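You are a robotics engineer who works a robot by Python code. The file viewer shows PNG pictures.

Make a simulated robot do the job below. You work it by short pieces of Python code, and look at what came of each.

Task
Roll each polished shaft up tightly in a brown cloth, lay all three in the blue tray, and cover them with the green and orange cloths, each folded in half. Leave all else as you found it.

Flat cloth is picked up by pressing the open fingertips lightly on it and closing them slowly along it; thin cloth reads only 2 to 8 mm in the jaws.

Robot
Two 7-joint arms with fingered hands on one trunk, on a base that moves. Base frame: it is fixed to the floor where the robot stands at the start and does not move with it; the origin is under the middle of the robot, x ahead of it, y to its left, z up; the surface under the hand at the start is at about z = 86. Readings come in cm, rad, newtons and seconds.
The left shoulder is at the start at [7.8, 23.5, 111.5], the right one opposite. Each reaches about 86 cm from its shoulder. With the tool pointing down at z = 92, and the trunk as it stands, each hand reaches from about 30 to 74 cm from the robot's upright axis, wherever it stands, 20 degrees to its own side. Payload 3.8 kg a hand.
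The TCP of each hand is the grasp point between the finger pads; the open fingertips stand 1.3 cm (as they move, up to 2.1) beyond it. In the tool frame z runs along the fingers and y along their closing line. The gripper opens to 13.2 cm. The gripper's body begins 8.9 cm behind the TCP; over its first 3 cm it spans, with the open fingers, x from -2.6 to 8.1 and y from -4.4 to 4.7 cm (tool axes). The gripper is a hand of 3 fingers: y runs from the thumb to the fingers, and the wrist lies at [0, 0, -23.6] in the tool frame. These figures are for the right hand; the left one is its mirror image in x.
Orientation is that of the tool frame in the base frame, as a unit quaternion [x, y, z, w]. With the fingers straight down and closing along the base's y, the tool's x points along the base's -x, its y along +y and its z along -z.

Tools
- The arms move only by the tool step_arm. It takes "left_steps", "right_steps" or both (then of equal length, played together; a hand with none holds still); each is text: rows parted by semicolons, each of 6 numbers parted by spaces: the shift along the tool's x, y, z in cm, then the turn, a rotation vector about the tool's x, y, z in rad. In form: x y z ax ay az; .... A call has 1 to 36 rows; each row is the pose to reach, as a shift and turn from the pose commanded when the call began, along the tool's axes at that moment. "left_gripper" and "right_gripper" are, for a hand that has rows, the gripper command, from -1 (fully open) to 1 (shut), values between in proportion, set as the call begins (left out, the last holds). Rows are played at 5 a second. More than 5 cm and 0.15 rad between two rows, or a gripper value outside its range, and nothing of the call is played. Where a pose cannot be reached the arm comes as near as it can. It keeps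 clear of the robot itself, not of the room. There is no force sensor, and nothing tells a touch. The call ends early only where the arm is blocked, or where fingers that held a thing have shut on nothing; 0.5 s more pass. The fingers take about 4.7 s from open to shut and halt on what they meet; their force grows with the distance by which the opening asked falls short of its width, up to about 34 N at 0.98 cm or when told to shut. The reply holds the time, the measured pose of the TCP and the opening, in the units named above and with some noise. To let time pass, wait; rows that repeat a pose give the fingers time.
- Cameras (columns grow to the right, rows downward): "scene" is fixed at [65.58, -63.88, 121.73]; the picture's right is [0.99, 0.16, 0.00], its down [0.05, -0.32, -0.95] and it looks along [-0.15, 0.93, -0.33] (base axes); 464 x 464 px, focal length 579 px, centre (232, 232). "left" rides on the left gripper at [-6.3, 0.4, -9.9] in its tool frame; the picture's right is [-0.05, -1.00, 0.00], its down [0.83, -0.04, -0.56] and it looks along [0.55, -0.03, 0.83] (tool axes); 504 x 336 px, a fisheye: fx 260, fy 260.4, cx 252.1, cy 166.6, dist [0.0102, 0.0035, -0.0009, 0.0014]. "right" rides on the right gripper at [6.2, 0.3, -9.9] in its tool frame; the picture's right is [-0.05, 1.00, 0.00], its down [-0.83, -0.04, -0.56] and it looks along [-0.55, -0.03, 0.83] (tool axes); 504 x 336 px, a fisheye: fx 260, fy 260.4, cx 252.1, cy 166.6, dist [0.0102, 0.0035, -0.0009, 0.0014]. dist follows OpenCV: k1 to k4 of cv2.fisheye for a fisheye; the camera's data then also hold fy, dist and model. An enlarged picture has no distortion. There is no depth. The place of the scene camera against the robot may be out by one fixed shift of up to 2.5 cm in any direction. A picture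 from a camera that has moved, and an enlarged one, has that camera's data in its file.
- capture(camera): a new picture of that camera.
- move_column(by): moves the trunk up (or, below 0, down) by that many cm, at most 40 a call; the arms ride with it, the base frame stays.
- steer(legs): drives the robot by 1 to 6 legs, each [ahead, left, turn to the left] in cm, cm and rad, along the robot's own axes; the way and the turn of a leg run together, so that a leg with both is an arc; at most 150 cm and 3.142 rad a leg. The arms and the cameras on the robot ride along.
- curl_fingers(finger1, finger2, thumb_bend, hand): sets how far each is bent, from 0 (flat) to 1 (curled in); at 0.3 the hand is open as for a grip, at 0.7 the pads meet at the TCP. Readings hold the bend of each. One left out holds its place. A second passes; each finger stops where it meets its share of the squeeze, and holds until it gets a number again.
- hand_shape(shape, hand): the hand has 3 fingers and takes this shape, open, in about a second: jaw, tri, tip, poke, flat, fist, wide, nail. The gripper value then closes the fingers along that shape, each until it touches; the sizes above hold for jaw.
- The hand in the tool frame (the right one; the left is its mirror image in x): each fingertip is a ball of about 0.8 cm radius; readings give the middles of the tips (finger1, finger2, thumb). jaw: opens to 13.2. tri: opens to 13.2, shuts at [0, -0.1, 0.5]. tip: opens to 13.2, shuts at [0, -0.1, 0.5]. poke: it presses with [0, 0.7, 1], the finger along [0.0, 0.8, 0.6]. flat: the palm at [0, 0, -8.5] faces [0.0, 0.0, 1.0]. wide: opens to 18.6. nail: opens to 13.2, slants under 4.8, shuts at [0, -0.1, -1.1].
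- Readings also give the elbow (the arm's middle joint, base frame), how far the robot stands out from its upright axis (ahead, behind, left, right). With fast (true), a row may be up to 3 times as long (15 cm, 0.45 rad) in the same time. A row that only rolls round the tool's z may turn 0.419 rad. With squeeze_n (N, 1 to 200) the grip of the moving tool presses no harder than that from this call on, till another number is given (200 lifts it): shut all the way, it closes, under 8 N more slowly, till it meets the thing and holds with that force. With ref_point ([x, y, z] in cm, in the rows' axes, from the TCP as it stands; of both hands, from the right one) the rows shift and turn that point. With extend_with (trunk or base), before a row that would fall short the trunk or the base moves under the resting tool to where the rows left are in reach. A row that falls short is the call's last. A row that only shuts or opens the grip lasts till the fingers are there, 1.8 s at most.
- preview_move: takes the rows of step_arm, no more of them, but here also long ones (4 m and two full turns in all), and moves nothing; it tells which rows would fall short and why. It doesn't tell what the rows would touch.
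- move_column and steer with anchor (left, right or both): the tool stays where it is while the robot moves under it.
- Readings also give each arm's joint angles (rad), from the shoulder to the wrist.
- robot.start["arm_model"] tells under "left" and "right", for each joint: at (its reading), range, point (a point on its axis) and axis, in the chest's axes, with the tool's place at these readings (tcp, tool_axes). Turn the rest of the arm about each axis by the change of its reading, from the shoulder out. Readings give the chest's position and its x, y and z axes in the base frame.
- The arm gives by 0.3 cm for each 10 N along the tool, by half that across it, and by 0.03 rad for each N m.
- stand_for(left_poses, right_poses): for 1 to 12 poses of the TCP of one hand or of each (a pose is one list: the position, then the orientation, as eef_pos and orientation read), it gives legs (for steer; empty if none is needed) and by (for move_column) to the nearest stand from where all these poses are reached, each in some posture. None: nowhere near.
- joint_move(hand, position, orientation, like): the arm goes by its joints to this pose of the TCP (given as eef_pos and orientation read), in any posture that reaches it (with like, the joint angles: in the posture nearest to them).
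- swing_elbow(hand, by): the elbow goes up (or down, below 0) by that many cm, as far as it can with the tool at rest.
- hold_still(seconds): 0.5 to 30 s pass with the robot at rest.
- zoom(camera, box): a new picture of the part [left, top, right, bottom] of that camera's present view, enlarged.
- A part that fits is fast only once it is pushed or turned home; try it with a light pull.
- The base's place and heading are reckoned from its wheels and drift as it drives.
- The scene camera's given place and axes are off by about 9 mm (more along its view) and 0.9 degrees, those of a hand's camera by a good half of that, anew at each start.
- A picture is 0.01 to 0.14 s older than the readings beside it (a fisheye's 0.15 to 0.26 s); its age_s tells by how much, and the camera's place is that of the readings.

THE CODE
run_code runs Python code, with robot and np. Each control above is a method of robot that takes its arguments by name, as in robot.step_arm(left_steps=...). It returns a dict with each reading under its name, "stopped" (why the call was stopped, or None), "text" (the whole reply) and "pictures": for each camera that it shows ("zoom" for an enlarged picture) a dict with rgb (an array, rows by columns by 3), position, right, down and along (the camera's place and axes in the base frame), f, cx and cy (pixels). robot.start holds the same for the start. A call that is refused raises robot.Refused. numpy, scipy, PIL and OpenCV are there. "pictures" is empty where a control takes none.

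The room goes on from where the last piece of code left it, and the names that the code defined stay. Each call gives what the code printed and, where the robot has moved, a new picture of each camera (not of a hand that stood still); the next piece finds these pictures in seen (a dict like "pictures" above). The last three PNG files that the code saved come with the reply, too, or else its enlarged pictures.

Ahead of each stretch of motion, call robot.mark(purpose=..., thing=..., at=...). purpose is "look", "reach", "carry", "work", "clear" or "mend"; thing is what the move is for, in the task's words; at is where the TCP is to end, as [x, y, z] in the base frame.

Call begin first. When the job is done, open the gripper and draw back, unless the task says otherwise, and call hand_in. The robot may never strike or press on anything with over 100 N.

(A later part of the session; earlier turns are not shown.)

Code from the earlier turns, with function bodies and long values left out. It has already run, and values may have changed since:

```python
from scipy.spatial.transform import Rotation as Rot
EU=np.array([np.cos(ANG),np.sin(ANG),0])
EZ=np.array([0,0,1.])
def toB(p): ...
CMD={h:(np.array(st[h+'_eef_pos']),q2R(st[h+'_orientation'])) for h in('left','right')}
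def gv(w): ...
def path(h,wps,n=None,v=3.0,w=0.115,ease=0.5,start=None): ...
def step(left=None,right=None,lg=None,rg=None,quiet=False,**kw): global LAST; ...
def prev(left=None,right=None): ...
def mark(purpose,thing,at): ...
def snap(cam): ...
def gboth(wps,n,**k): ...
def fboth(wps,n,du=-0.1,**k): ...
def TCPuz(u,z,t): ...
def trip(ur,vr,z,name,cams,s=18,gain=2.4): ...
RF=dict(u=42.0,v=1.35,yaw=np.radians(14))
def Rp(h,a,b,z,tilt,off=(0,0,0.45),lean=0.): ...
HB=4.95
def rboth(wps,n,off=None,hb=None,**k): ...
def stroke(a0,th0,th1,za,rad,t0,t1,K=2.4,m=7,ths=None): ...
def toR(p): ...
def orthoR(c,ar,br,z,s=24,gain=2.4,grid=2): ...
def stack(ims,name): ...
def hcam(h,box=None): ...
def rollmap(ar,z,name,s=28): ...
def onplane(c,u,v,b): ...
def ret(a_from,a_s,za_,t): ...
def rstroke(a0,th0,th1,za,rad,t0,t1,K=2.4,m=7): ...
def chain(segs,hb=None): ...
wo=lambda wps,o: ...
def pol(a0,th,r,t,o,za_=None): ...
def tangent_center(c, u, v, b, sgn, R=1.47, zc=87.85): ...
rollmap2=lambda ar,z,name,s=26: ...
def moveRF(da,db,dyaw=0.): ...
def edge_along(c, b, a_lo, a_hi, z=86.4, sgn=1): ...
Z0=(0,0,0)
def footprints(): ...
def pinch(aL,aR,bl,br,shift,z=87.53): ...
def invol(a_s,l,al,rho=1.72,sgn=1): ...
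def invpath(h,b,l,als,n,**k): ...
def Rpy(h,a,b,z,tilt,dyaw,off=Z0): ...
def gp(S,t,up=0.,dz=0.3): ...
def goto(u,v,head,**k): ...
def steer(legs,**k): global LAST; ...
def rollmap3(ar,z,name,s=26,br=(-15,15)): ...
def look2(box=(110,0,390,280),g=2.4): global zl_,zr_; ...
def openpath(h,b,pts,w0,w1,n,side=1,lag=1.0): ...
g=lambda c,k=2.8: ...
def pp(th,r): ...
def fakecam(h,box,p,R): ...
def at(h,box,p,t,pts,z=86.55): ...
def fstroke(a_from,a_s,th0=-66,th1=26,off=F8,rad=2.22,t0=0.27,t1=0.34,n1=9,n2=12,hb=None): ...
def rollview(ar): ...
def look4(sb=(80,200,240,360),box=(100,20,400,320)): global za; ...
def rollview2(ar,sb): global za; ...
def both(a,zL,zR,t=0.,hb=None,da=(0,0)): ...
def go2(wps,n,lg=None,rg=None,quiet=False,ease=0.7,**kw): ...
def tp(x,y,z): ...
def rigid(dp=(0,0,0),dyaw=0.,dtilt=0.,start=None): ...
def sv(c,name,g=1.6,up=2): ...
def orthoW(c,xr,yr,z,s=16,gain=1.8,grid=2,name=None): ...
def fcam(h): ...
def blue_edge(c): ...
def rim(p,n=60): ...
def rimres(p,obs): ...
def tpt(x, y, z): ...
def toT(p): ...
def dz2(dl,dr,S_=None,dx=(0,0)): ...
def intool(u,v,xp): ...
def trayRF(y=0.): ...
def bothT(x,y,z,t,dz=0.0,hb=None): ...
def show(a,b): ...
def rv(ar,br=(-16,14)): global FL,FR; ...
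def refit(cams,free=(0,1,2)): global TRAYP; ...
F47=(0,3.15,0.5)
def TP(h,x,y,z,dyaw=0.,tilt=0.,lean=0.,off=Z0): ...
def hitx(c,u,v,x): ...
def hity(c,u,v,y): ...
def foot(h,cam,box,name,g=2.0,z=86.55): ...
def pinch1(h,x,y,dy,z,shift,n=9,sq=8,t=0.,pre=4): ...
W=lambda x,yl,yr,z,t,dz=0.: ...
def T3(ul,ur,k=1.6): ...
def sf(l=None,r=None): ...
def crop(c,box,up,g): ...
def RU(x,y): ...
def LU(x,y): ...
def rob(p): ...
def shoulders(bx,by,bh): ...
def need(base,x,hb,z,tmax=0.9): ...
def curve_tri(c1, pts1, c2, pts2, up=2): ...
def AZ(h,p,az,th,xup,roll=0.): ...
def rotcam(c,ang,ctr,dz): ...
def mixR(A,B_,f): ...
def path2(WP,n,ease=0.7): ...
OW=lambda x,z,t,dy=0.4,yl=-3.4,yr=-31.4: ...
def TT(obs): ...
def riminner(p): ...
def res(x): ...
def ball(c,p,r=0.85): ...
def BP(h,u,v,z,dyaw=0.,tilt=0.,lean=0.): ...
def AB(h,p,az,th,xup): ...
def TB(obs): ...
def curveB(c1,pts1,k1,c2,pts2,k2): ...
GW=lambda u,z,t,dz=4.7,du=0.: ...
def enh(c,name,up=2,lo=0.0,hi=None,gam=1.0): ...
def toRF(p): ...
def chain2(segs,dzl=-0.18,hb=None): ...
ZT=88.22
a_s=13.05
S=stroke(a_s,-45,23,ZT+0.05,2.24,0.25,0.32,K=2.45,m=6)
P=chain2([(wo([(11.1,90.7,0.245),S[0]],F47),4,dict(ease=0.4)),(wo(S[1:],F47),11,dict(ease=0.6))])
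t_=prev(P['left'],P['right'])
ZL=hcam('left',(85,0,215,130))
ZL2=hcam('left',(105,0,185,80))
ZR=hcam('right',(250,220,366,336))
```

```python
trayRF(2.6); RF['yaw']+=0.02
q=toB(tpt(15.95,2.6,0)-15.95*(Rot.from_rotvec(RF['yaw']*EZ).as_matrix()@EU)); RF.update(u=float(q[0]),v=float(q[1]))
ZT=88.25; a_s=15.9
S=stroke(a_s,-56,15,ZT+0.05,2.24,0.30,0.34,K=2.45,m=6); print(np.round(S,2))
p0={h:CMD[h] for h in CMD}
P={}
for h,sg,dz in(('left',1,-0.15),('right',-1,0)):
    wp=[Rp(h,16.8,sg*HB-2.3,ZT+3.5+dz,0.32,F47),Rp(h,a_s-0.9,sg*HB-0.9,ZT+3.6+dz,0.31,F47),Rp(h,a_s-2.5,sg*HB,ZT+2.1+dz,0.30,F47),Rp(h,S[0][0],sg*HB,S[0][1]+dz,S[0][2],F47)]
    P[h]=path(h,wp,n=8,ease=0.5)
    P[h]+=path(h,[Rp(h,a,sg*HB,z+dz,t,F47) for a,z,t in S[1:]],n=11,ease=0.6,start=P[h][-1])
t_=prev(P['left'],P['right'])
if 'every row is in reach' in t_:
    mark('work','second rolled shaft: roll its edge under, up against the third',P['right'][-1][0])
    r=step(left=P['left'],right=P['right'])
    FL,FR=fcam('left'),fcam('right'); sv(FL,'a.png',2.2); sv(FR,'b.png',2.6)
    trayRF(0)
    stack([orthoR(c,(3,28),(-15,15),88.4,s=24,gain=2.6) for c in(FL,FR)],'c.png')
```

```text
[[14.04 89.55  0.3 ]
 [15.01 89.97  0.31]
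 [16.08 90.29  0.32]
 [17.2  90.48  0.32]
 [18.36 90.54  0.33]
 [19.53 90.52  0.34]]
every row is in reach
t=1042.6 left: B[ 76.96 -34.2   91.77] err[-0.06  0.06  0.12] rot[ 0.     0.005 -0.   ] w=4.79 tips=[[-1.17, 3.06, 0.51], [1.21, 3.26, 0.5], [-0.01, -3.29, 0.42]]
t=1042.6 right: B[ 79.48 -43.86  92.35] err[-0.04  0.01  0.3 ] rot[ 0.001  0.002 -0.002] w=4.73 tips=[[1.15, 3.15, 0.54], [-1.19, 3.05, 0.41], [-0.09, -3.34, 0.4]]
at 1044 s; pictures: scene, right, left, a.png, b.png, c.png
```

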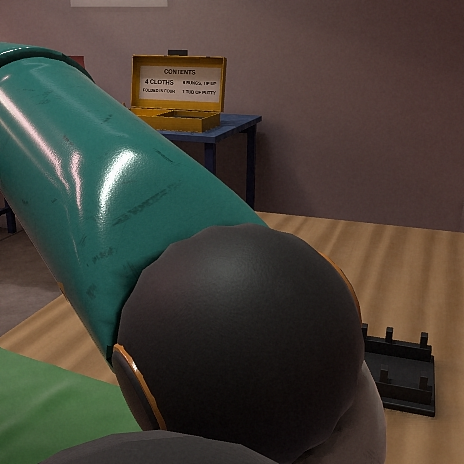

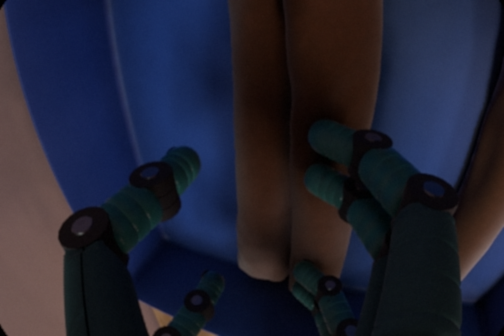

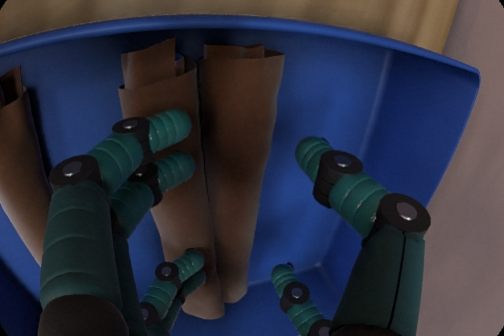

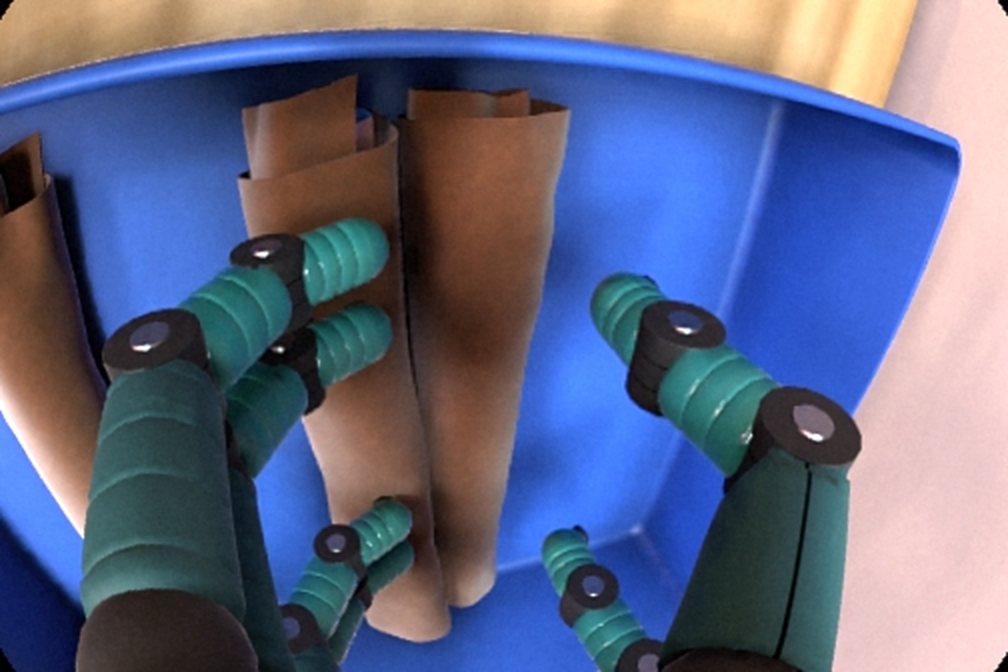

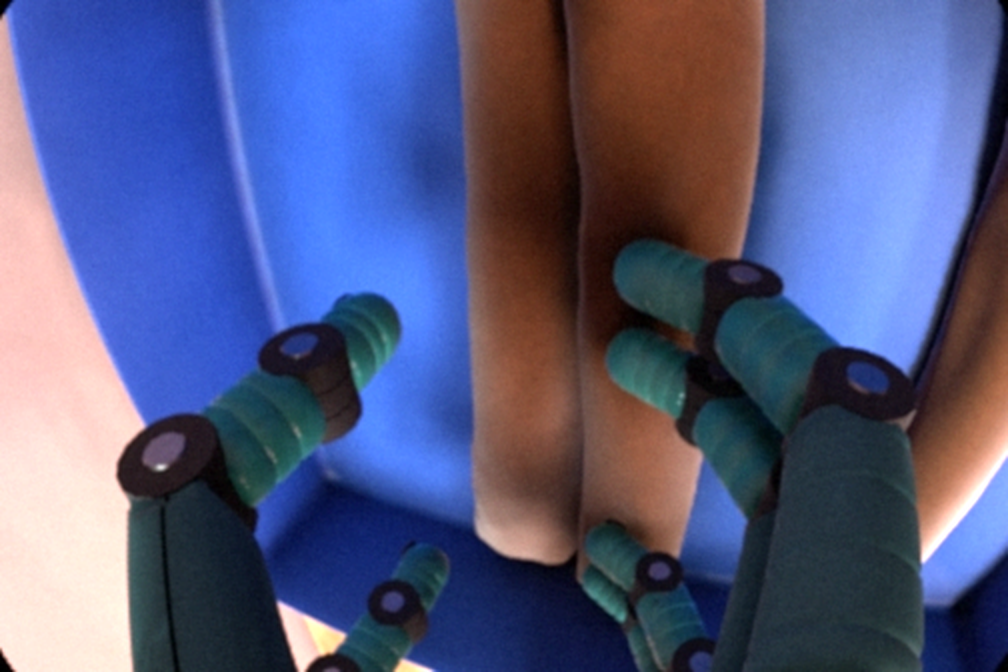

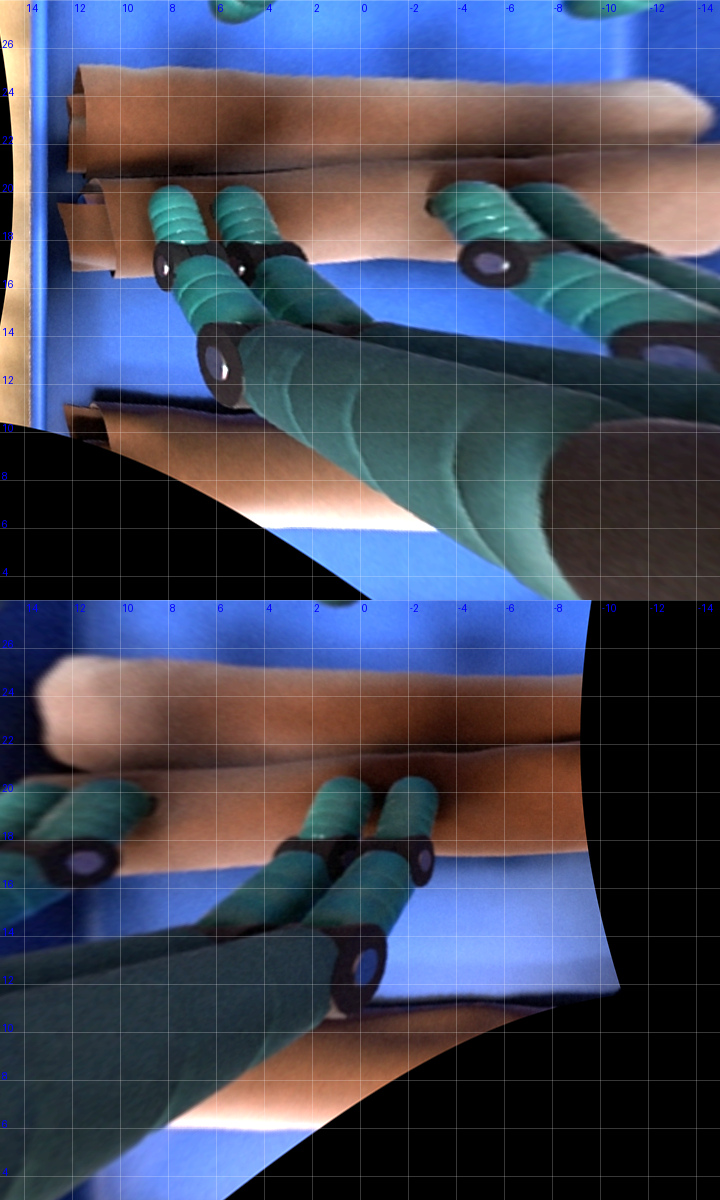

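```python
ZL=hcam('left',(0,40,150,190)); enh(ZL,'a.png',2)
trayRF(0)
P={}
for h,sg,dz in(('left',1,-0.15),('right',-1,0)):
    P[h]=path(h,[Rp(h,19.0,sg*HB+2.5,92.6+dz,0.33,F47),Rp(h,15.5,sg*HB+1.2,95.3+dz,0.18,Z0),Rp(h,9.3,sg*HB,95.0+dz,0.02,Z0)],n=12,ease=0.7)
    print([toT(p+R_@np.array(F47)).round(1).tolist() for p,R_ in P[h]])
```

```text
[[19.3, 7.6, 90.8], [19.1, 7.5, 91.8], [18.6, 7.4, 92.5], [17.4, 7.1, 93.0], [15.7, 6.8, 93.4], [13.7, 6.4, 93.7], [11.9, 6.1, 93.9], [10.3, 5.8, 94.0], [8.8, 5.5, 94.1], [7.6, 5.3, 94.1], [6.6, 5.1, 94.1], [6.1, 5.0, 94.0]]
[[19.5, -2.3, 91.2], [19.2, -2.4, 92.2], [18.7, -2.5, 92.8], [17.5, -2.8, 93.4], [15.7, -3.1, 93.8], [13.8, -3.5, 94.1], [12.0, -3.8, 94.3], [10.4, -4.2, 94.4], [8.9, -4.4, 94.5], [7.7, -4.7, 94.5], [6.7, -4.8, 94.5], [6.2, -4.9, 94.4]]
at 1048 s; pictures: a.png
```

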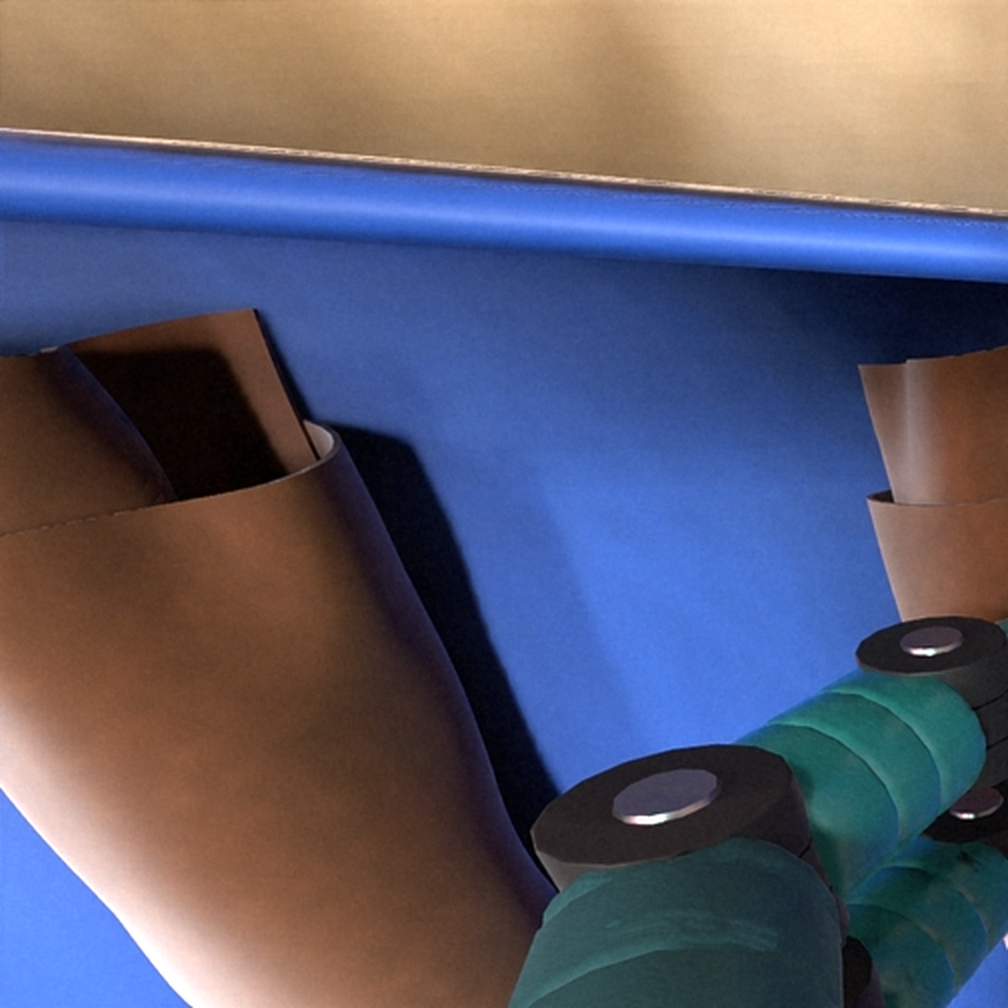

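```python
trayRF(0); P={}
for h,sg,dz in(('left',1,-0.15),('right',-1,0)):
    P[h]=path(h,[Rp(h,19.0,sg*HB+2.5,92.6+dz,0.33,F47),Rp(h,13.5,sg*HB+1.2,93.9+dz,0.26,F47),Rp(h,7.6,sg*HB+0.1,93.3+dz,0.21,F47),Rp(h,6.3,sg*HB,92.0+dz,0.2,F47)],n=12,ease=0.7)
t_=prev(P['left'],P['right'])
if 'every row is in reach' in t_:
    mark('reach','first rolled shaft, to roll it up to the others',P['right'][-1][0])
    r=step(left=P['left'],right=P['right'])
    FL,FR=fcam('left'),fcam('right'); sv(FL,'a.png',2.2); sv(FR,'b.png',2.6)
    stack([orthoR(c,(3,28),(-15,15),88.4,s=24,gain=2.6) for c in(FL,FR)],'c.png')
```

```text
every row is in reach
t=1050.8 left: B[ 64.96 -39.79  92.77] err[-0.05  0.01  0.05] rot[-0.002 -0.003  0.002] w=4.8 tips=[[-1.21, 3.22, 0.58], [1.19, 3.19, 0.61], [-0.01, -3.29, 0.42]]
t=1050.8 right: B[ 67.34 -49.47  93.19] err[ 0.03 -0.01  0.07] rot[-0.    -0.004 -0.001] w=4.85 tips=[[1.25, 3.34, 0.48], [-1.1, 3.18, 0.56], [-0.09, -3.34, 0.4]]
at 1051 s; pictures: scene, right, left, a.png, b.png, c.png
```

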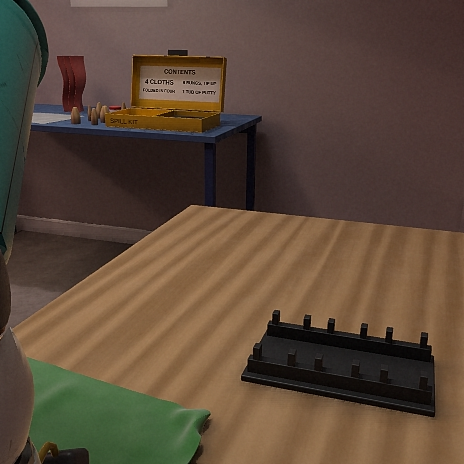

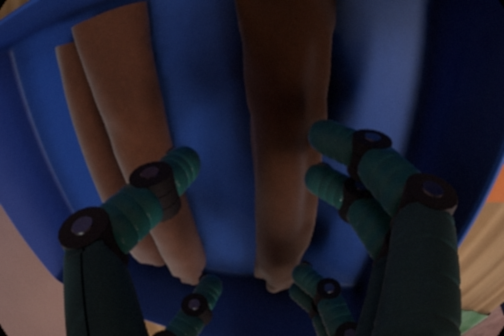

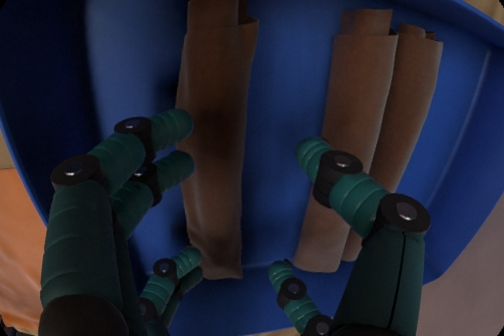

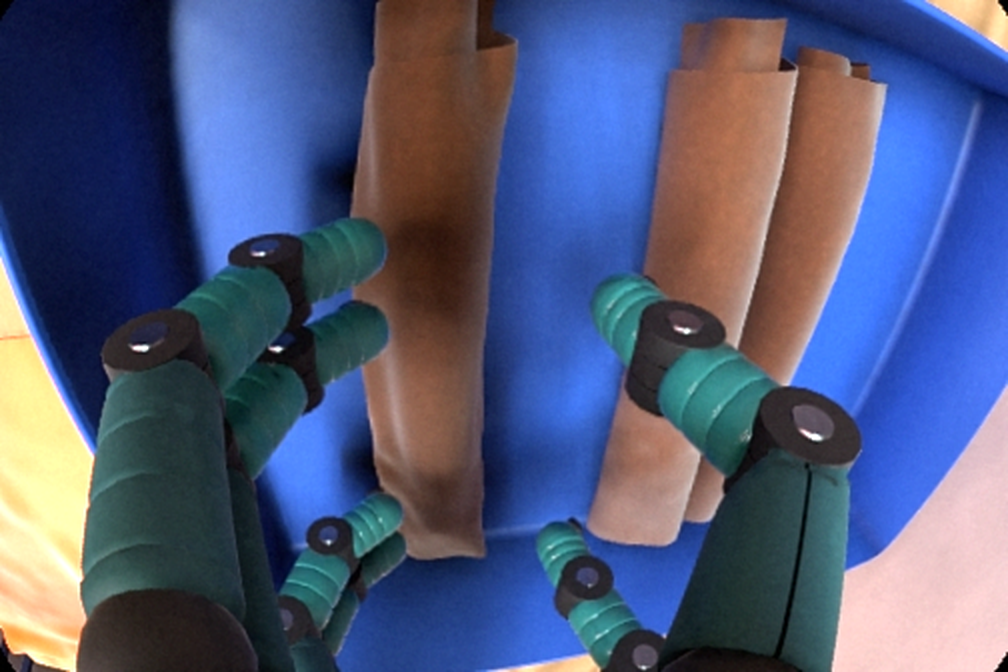

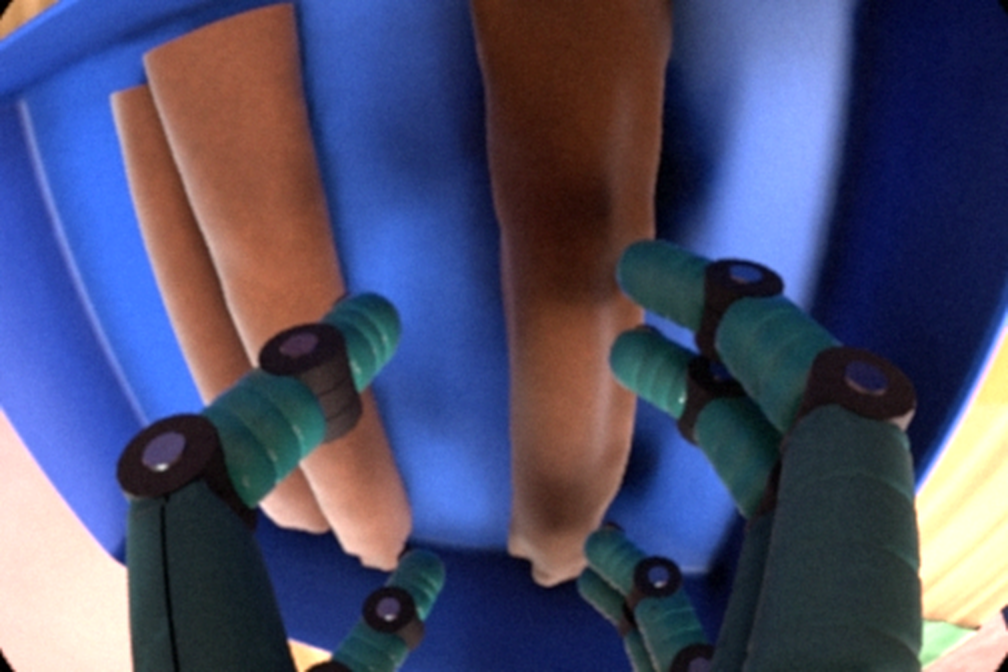

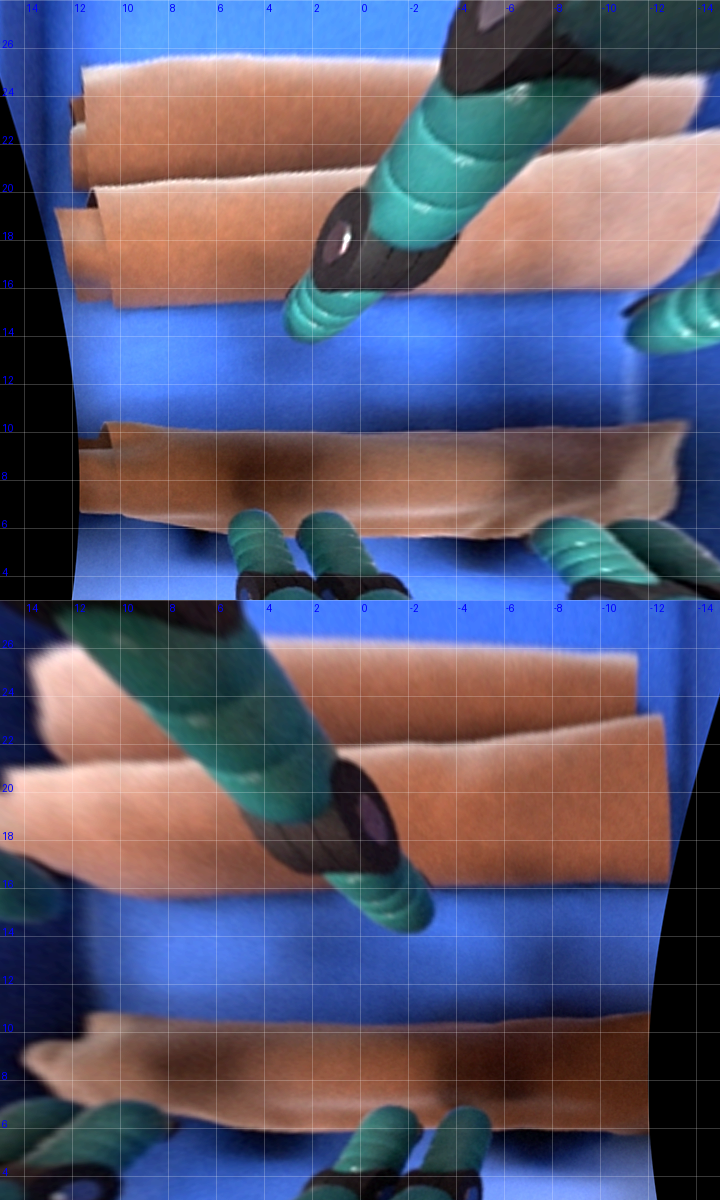

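```python
ZT=88.25; a_s=8.45
S=stroke(a_s,-54,23,ZT+0.05,2.24,0.22,0.32,K=2.45,m=7); print(np.round(S,2))
P=chain2([(wo([(6.2,90.5,0.21),S[0]],F47),4,dict(ease=0.4)),(wo(S[1:],F47),12,dict(ease=0.6))],dzl=-0.15)
t_=prev(P['left'],P['right'])
if 'every row is in reach' in t_:
    mark('work','first rolled shaft, up toward the others',P['right'][-1][0])
    r=step(left=P['left'],right=P['right'])
    FL,FR=fcam('left'),fcam('right'); sv(FL,'a.png',2.2); sv(FR,'b.png',2.6)
    stack([orthoR(c,(3,28),(-15,15),88.4,s=24,gain=2.6) for c in(FL,FR)],'c.png')
```

```text
[[ 6.64 89.62  0.22]
 [ 7.52 89.99  0.24]
 [ 8.48 90.27  0.25]
 [ 9.5  90.46  0.27]
 [10.54 90.54  0.29]
 [11.6  90.55  0.3 ]
 [12.66 90.45  0.32]]
every row is in reach
t=1054.9 left: B[ 70.99 -38.38  91.56] err[-0.06  0.04  0.04] rot[-0.004  0.004  0.002] w=4.85 tips=[[-1.21, 3.18, 0.46], [1.11, 3.18, 0.52], [-0.01, -3.29, 0.42]]
t=1054.9 right: B[ 73.4  -48.05  92.15] err[0.04 0.03 0.23] rot[ 0.     0.006 -0.   ] w=4.88 tips=[[1.25, 3.34, 0.48], [-1.14, 3.3, 0.59], [-0.09, -3.34, 0.4]]
at 1055 s; pictures: scene, right, left, a.png, b.png, c.png
```

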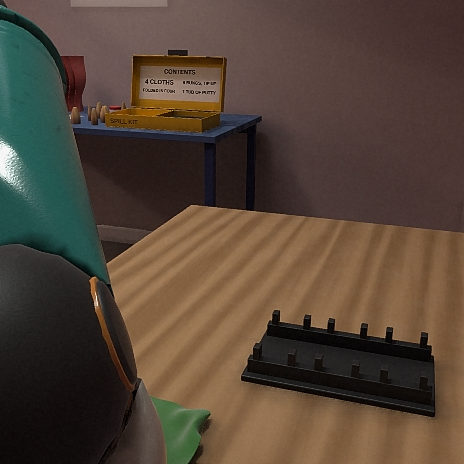

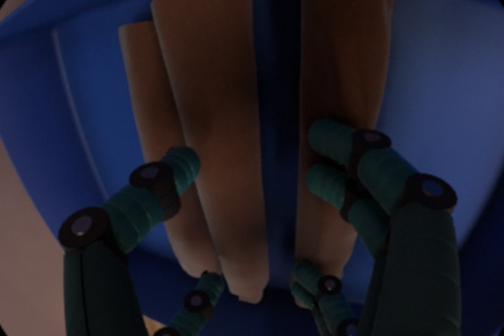

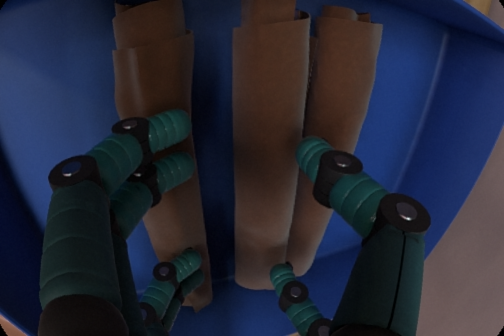

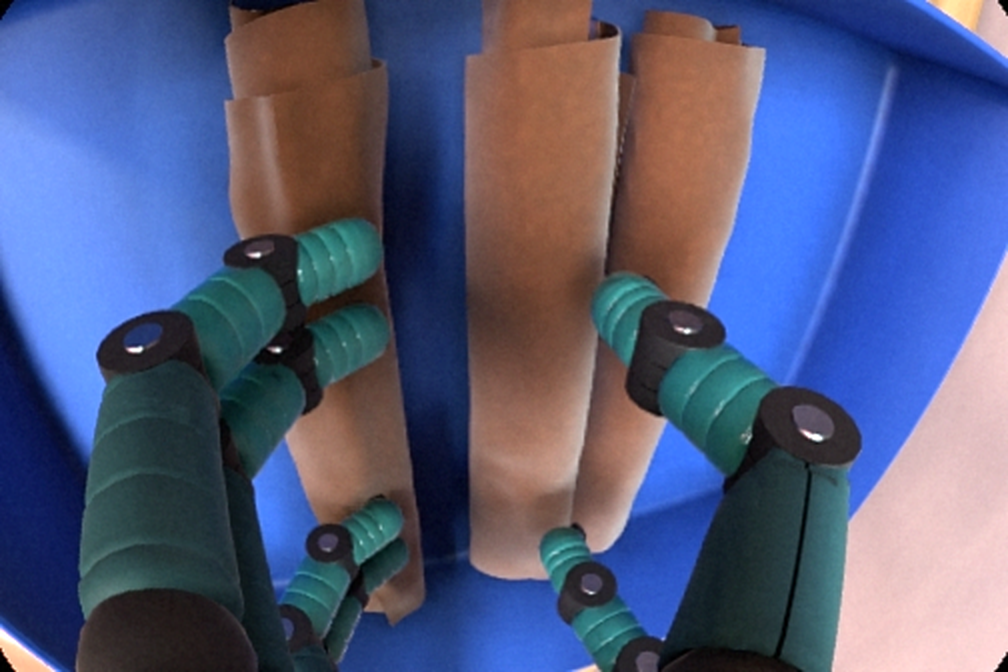

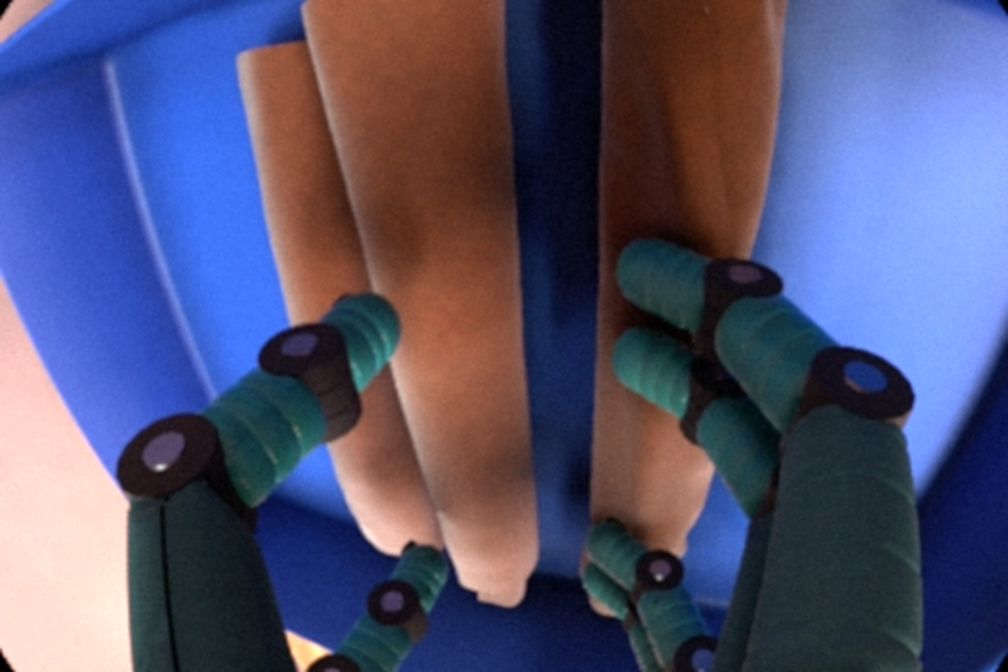

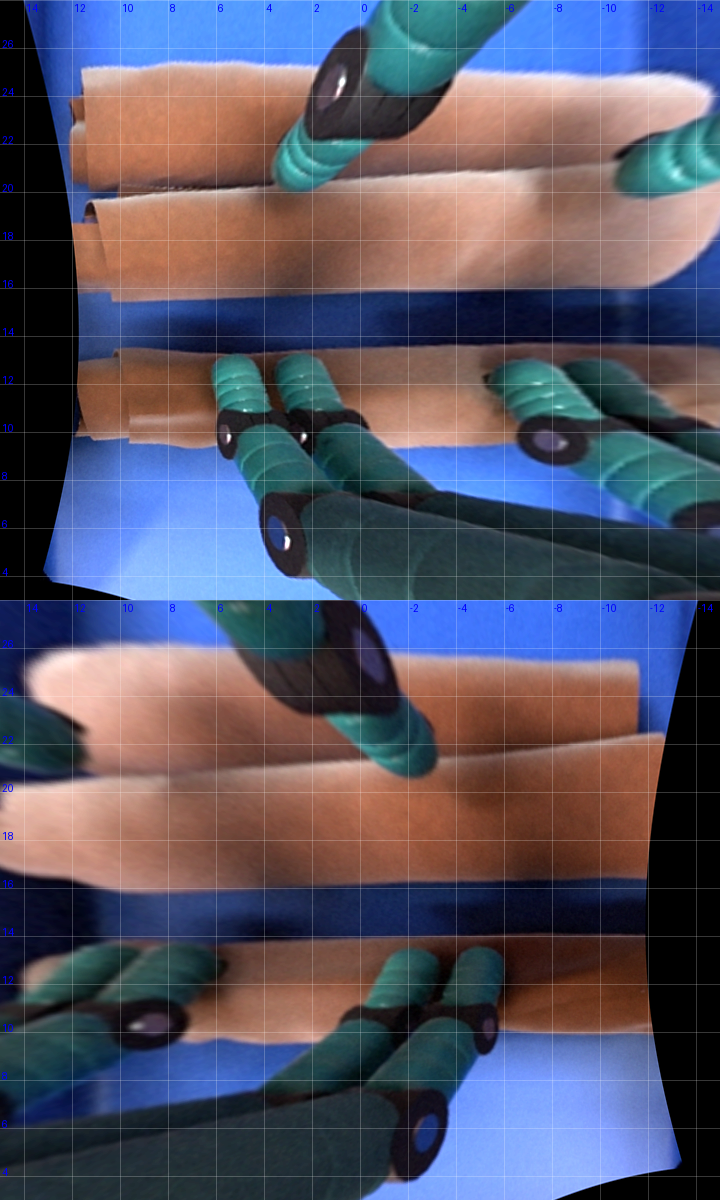

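```python
ZL=hcam('left',(90,0,240,150)); enh(ZL,'a.png',2.0)
ZR=hcam('right',(270,0,420,150)); enh(ZR,'b.png',2.0)
ZL3=hcam('left',(220,0,400,180)); enh(ZL3,'c.png',2.0)
```

```text
at 1055 s; pictures: a.png, b.png, c.png
```

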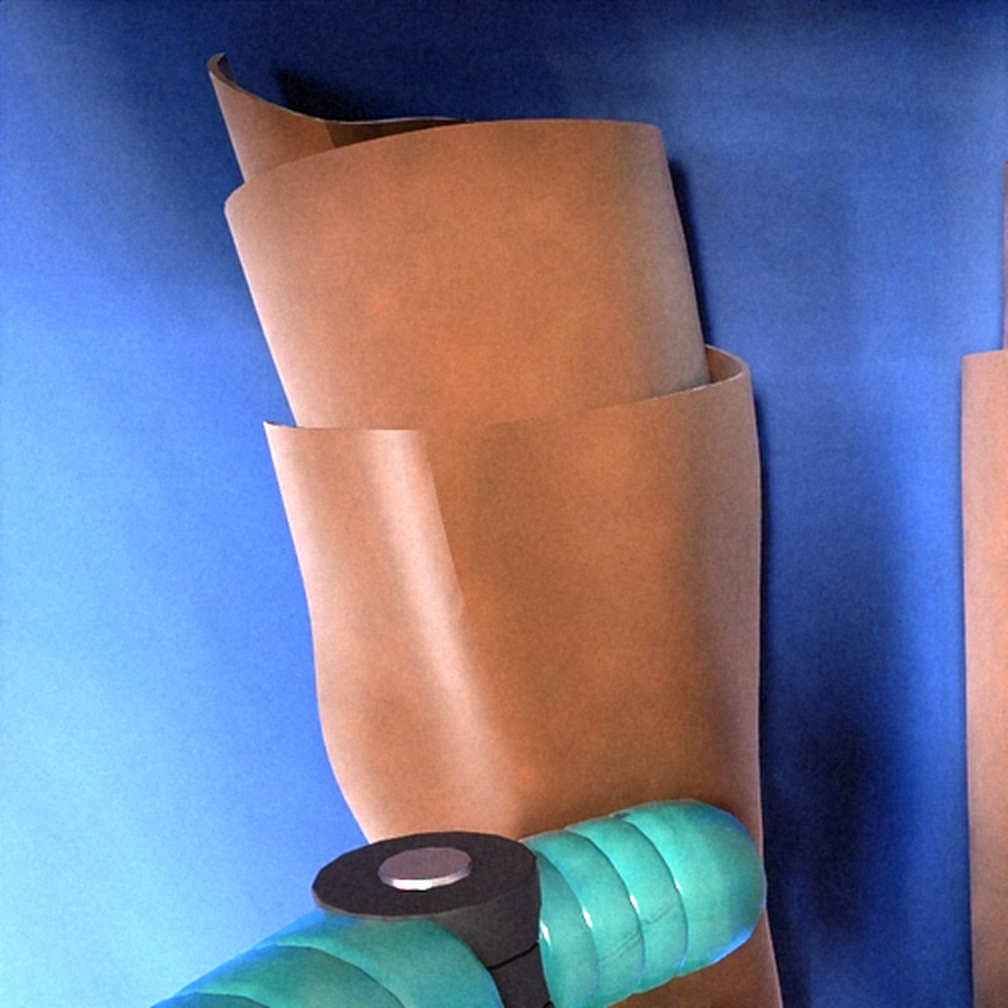

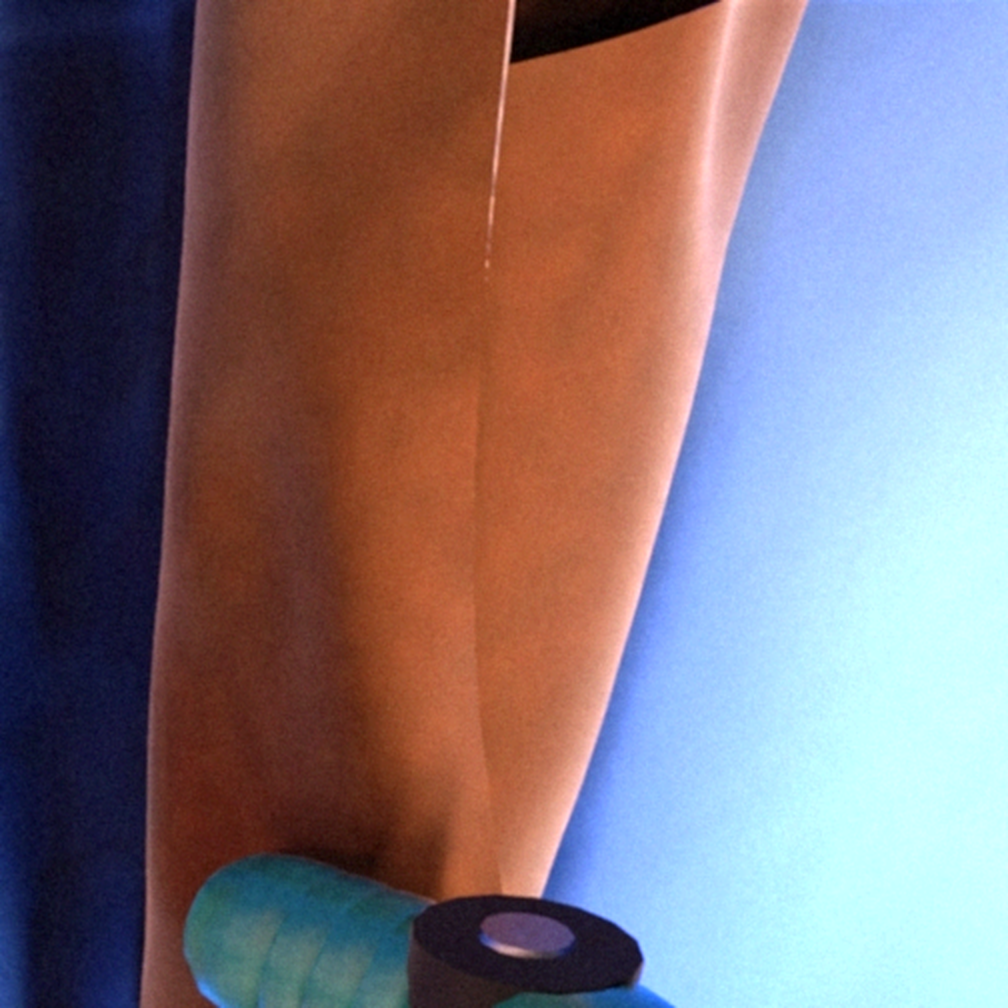

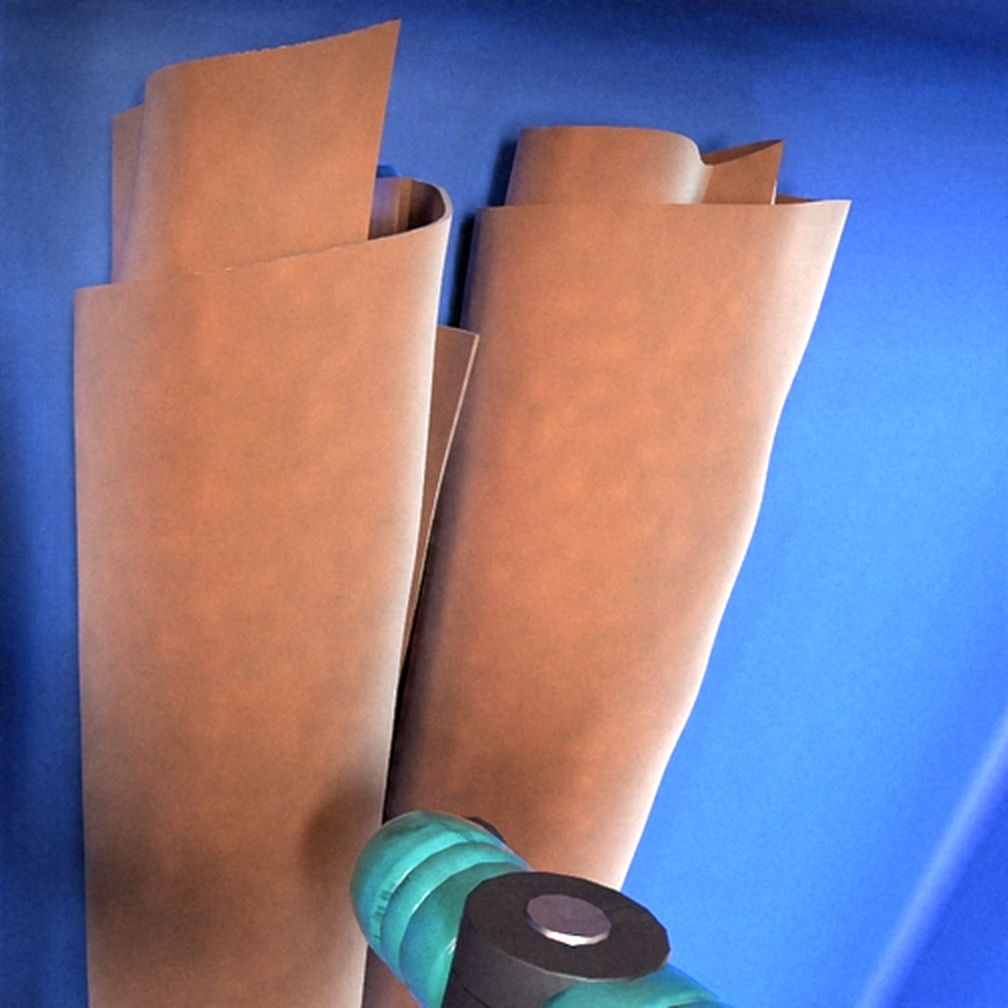

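```python
trayRF(0.8); P={}
for h,sg,dz in(('left',1,-0.15),('right',-1,0)):
    P[h]=path(h,[Rp(h,12.2,sg*HB-0.7,91.9+dz,0.30,F47),Rp(h,12.6,sg*HB-0.1,93.3+dz,0.17,Z0),Rp(h,11.3,sg*HB,92.7+dz,0.12,Z0)],n=8,ease=0.7)
    print([toT(p+R_@np.array(F47)).round(1).tolist() for p,R_ in P[h]])
t_=prev(P['left'],P['right'])
if 'every row is in reach' in t_:
    mark('reach','first rolled shaft, to set it back for a last turn',P['right'][-1][0])
    r=step(left=P['left'],right=P['right'])
    FL,FR=fcam('left'),fcam('right'); sv(FL,'a.png',2.2); sv(FR,'b.png',2.6)
    stack([orthoR(c,(5,22),(-15,14),88.4,s=30,gain=2.8,grid=1) for c in(FL,FR)],'c.png')
```

```text
[[12.5, 5.0, 90.6], [12.2, 5.0, 91.4], [11.8, 5.2, 91.6], [11.0, 5.4, 91.7], [10.1, 5.6, 91.8], [9.2, 5.7, 91.9], [8.6, 5.7, 91.6], [8.1, 5.8, 91.4]]
[[12.6, -4.9, 91.0], [12.3, -4.9, 91.8], [11.9, -4.8, 92.0], [11.1, -4.5, 92.1], [10.2, -4.3, 92.2], [9.3, -4.2, 92.3], [8.6, -4.2, 92.0], [8.2, -4.1, 91.8]]
every row is in reach
t=1057.0 left: B[ 66.77 -38.59  92.31] err[-0.02 -0.02  0.01] rot[-0.001  0.001  0.003] w=4.9 tips=[[-1.21, 3.18, 0.46], [1.11, 3.18, 0.52], [-0.01, -3.29, 0.42]]
t=1057.0 right: B[ 69.09 -48.27  92.76] err[-0.01 -0.05  0.06] rot[-0.002 -0.     0.   ] w=4.88 tips=[[1.25, 3.34, 0.48], [-1.12, 3.18, 0.54], [-0.09, -3.34, 0.4]]
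at 1057 s; pictures: scene, right, left, a.png, b.png, c.png
```

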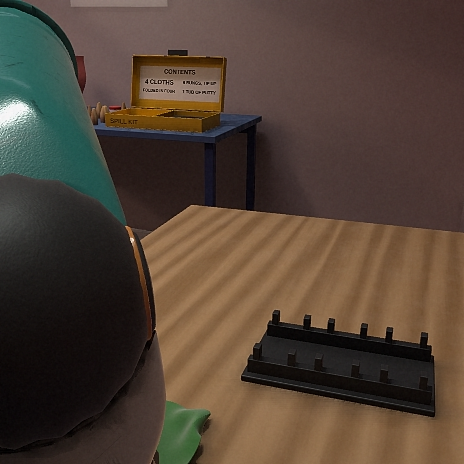

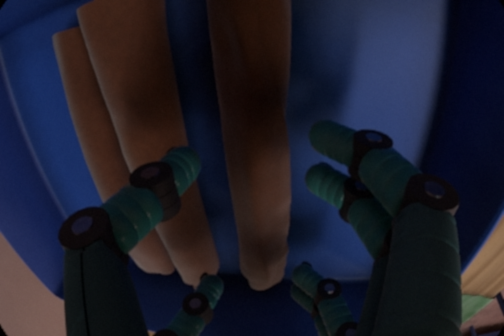

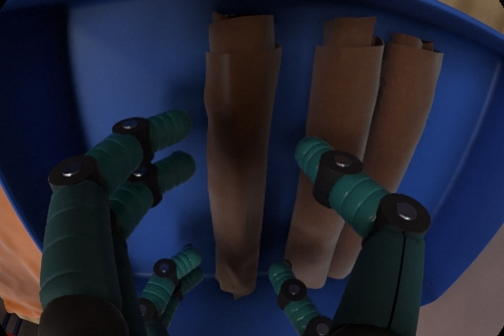

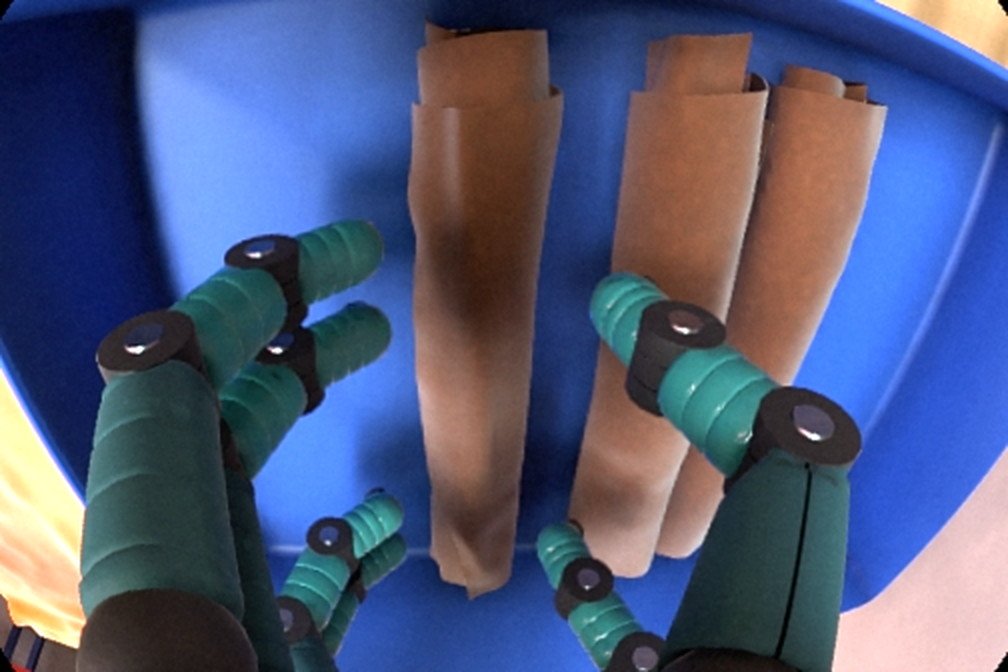

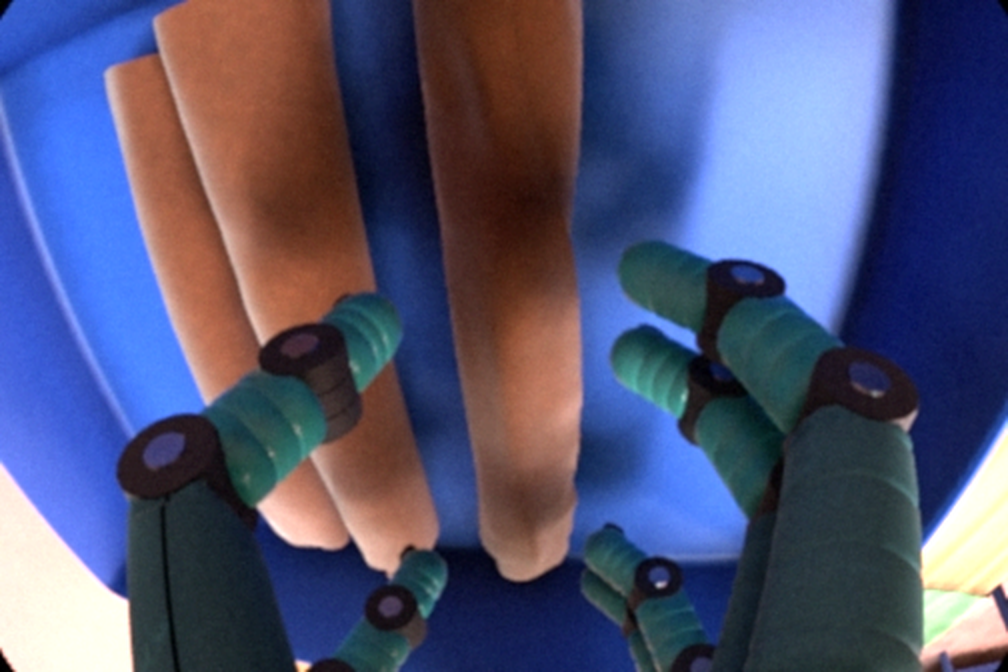

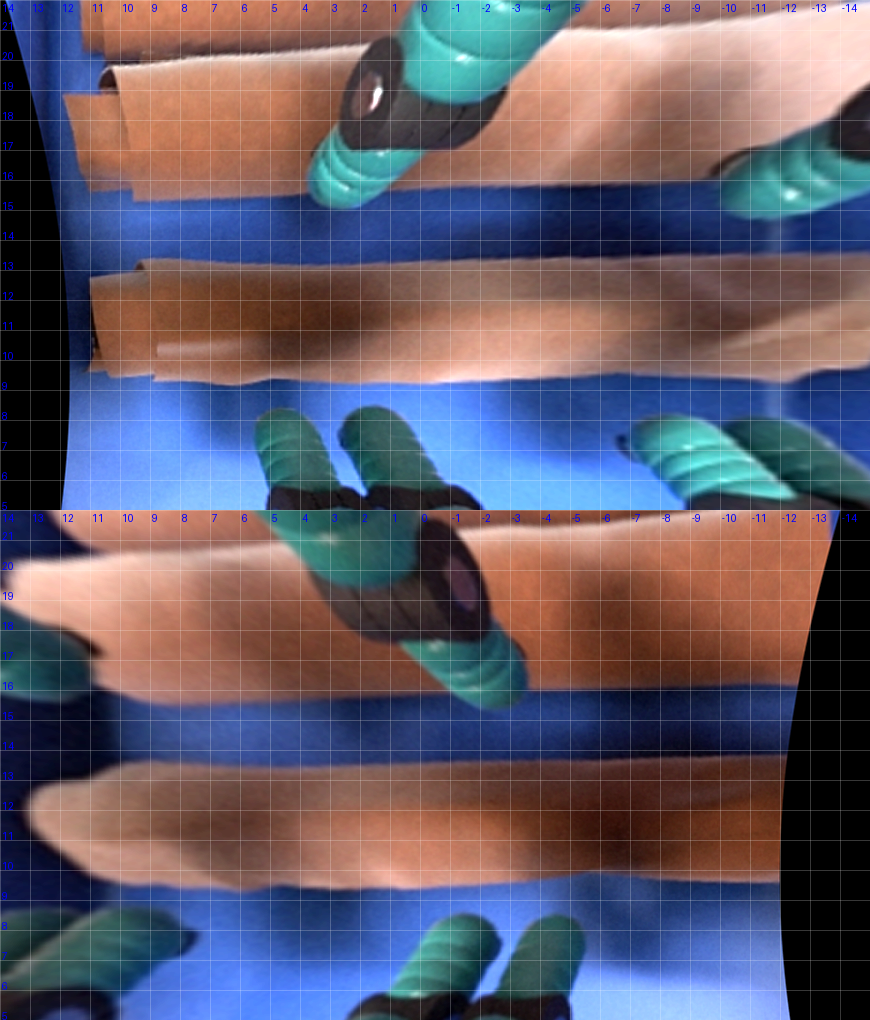

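```python
def WB(x,z,t,dx=0.22,dzl=-0.2,y=0.8): return (TP('left',x-dx,y+HB,z+dzl,0,t),TP('right',x+dx,y-HB,z,0,t))
PL,PR=path2([WB(11.5,91.0,0.12),WB(11.5,88.65,0.12)],n=7,ease=0.8)
mark('reach','first rolled shaft',PR[-1][0])
r=step(left=PL,right=PR)
G=WB(11.5,88.5,0.12)
r=go2([G],n=7,lg=gv(1.0),rg=gv(1.0),squeeze_n=30)
FL,FR=fcam('left'),fcam('right'); sv(FL,'a.png',2.4); sv(FR,'b.png',2.8)
```

```text
t=1058.6 left: B[ 66.8  -38.57  88.22] err[0.02 0.01 0.02] rot[-0.001  0.001  0.003] w=4.9 tips=[[-1.21, 3.18, 0.46], [1.11, 3.18, 0.52], [-0.01, -3.29, 0.42]]
t=1058.6 right: B[ 69.5  -48.13  88.7 ] err[-0.   -0.    0.05] rot[-0.002 -0.     0.   ] w=4.88 tips=[[1.25, 3.34, 0.48], [-1.12, 3.18, 0.54], [-0.09, -3.34, 0.4]]
t=1061.0 left: B[ 66.78 -38.56  88.27] err[0.01 0.02 0.22] rot[-0.002 -0.     0.   ] w=2.71 tips=[[-1.15, 2.21, 0.51], [1.12, 2.4, 0.62], [0.01, -2.05, 0.39]]
t=1061.0 right: B[ 69.5  -48.12  88.7 ] err[-0.01  0.01  0.2 ] rot[-0.001 -0.005  0.003] w=2.41 tips=[[1.23, 2.21, 0.57], [-1.24, 2.19, 0.66], [0.03, -2.35, 0.53]]
at 1062 s; pictures: scene, right, left, a.png, b.png
```

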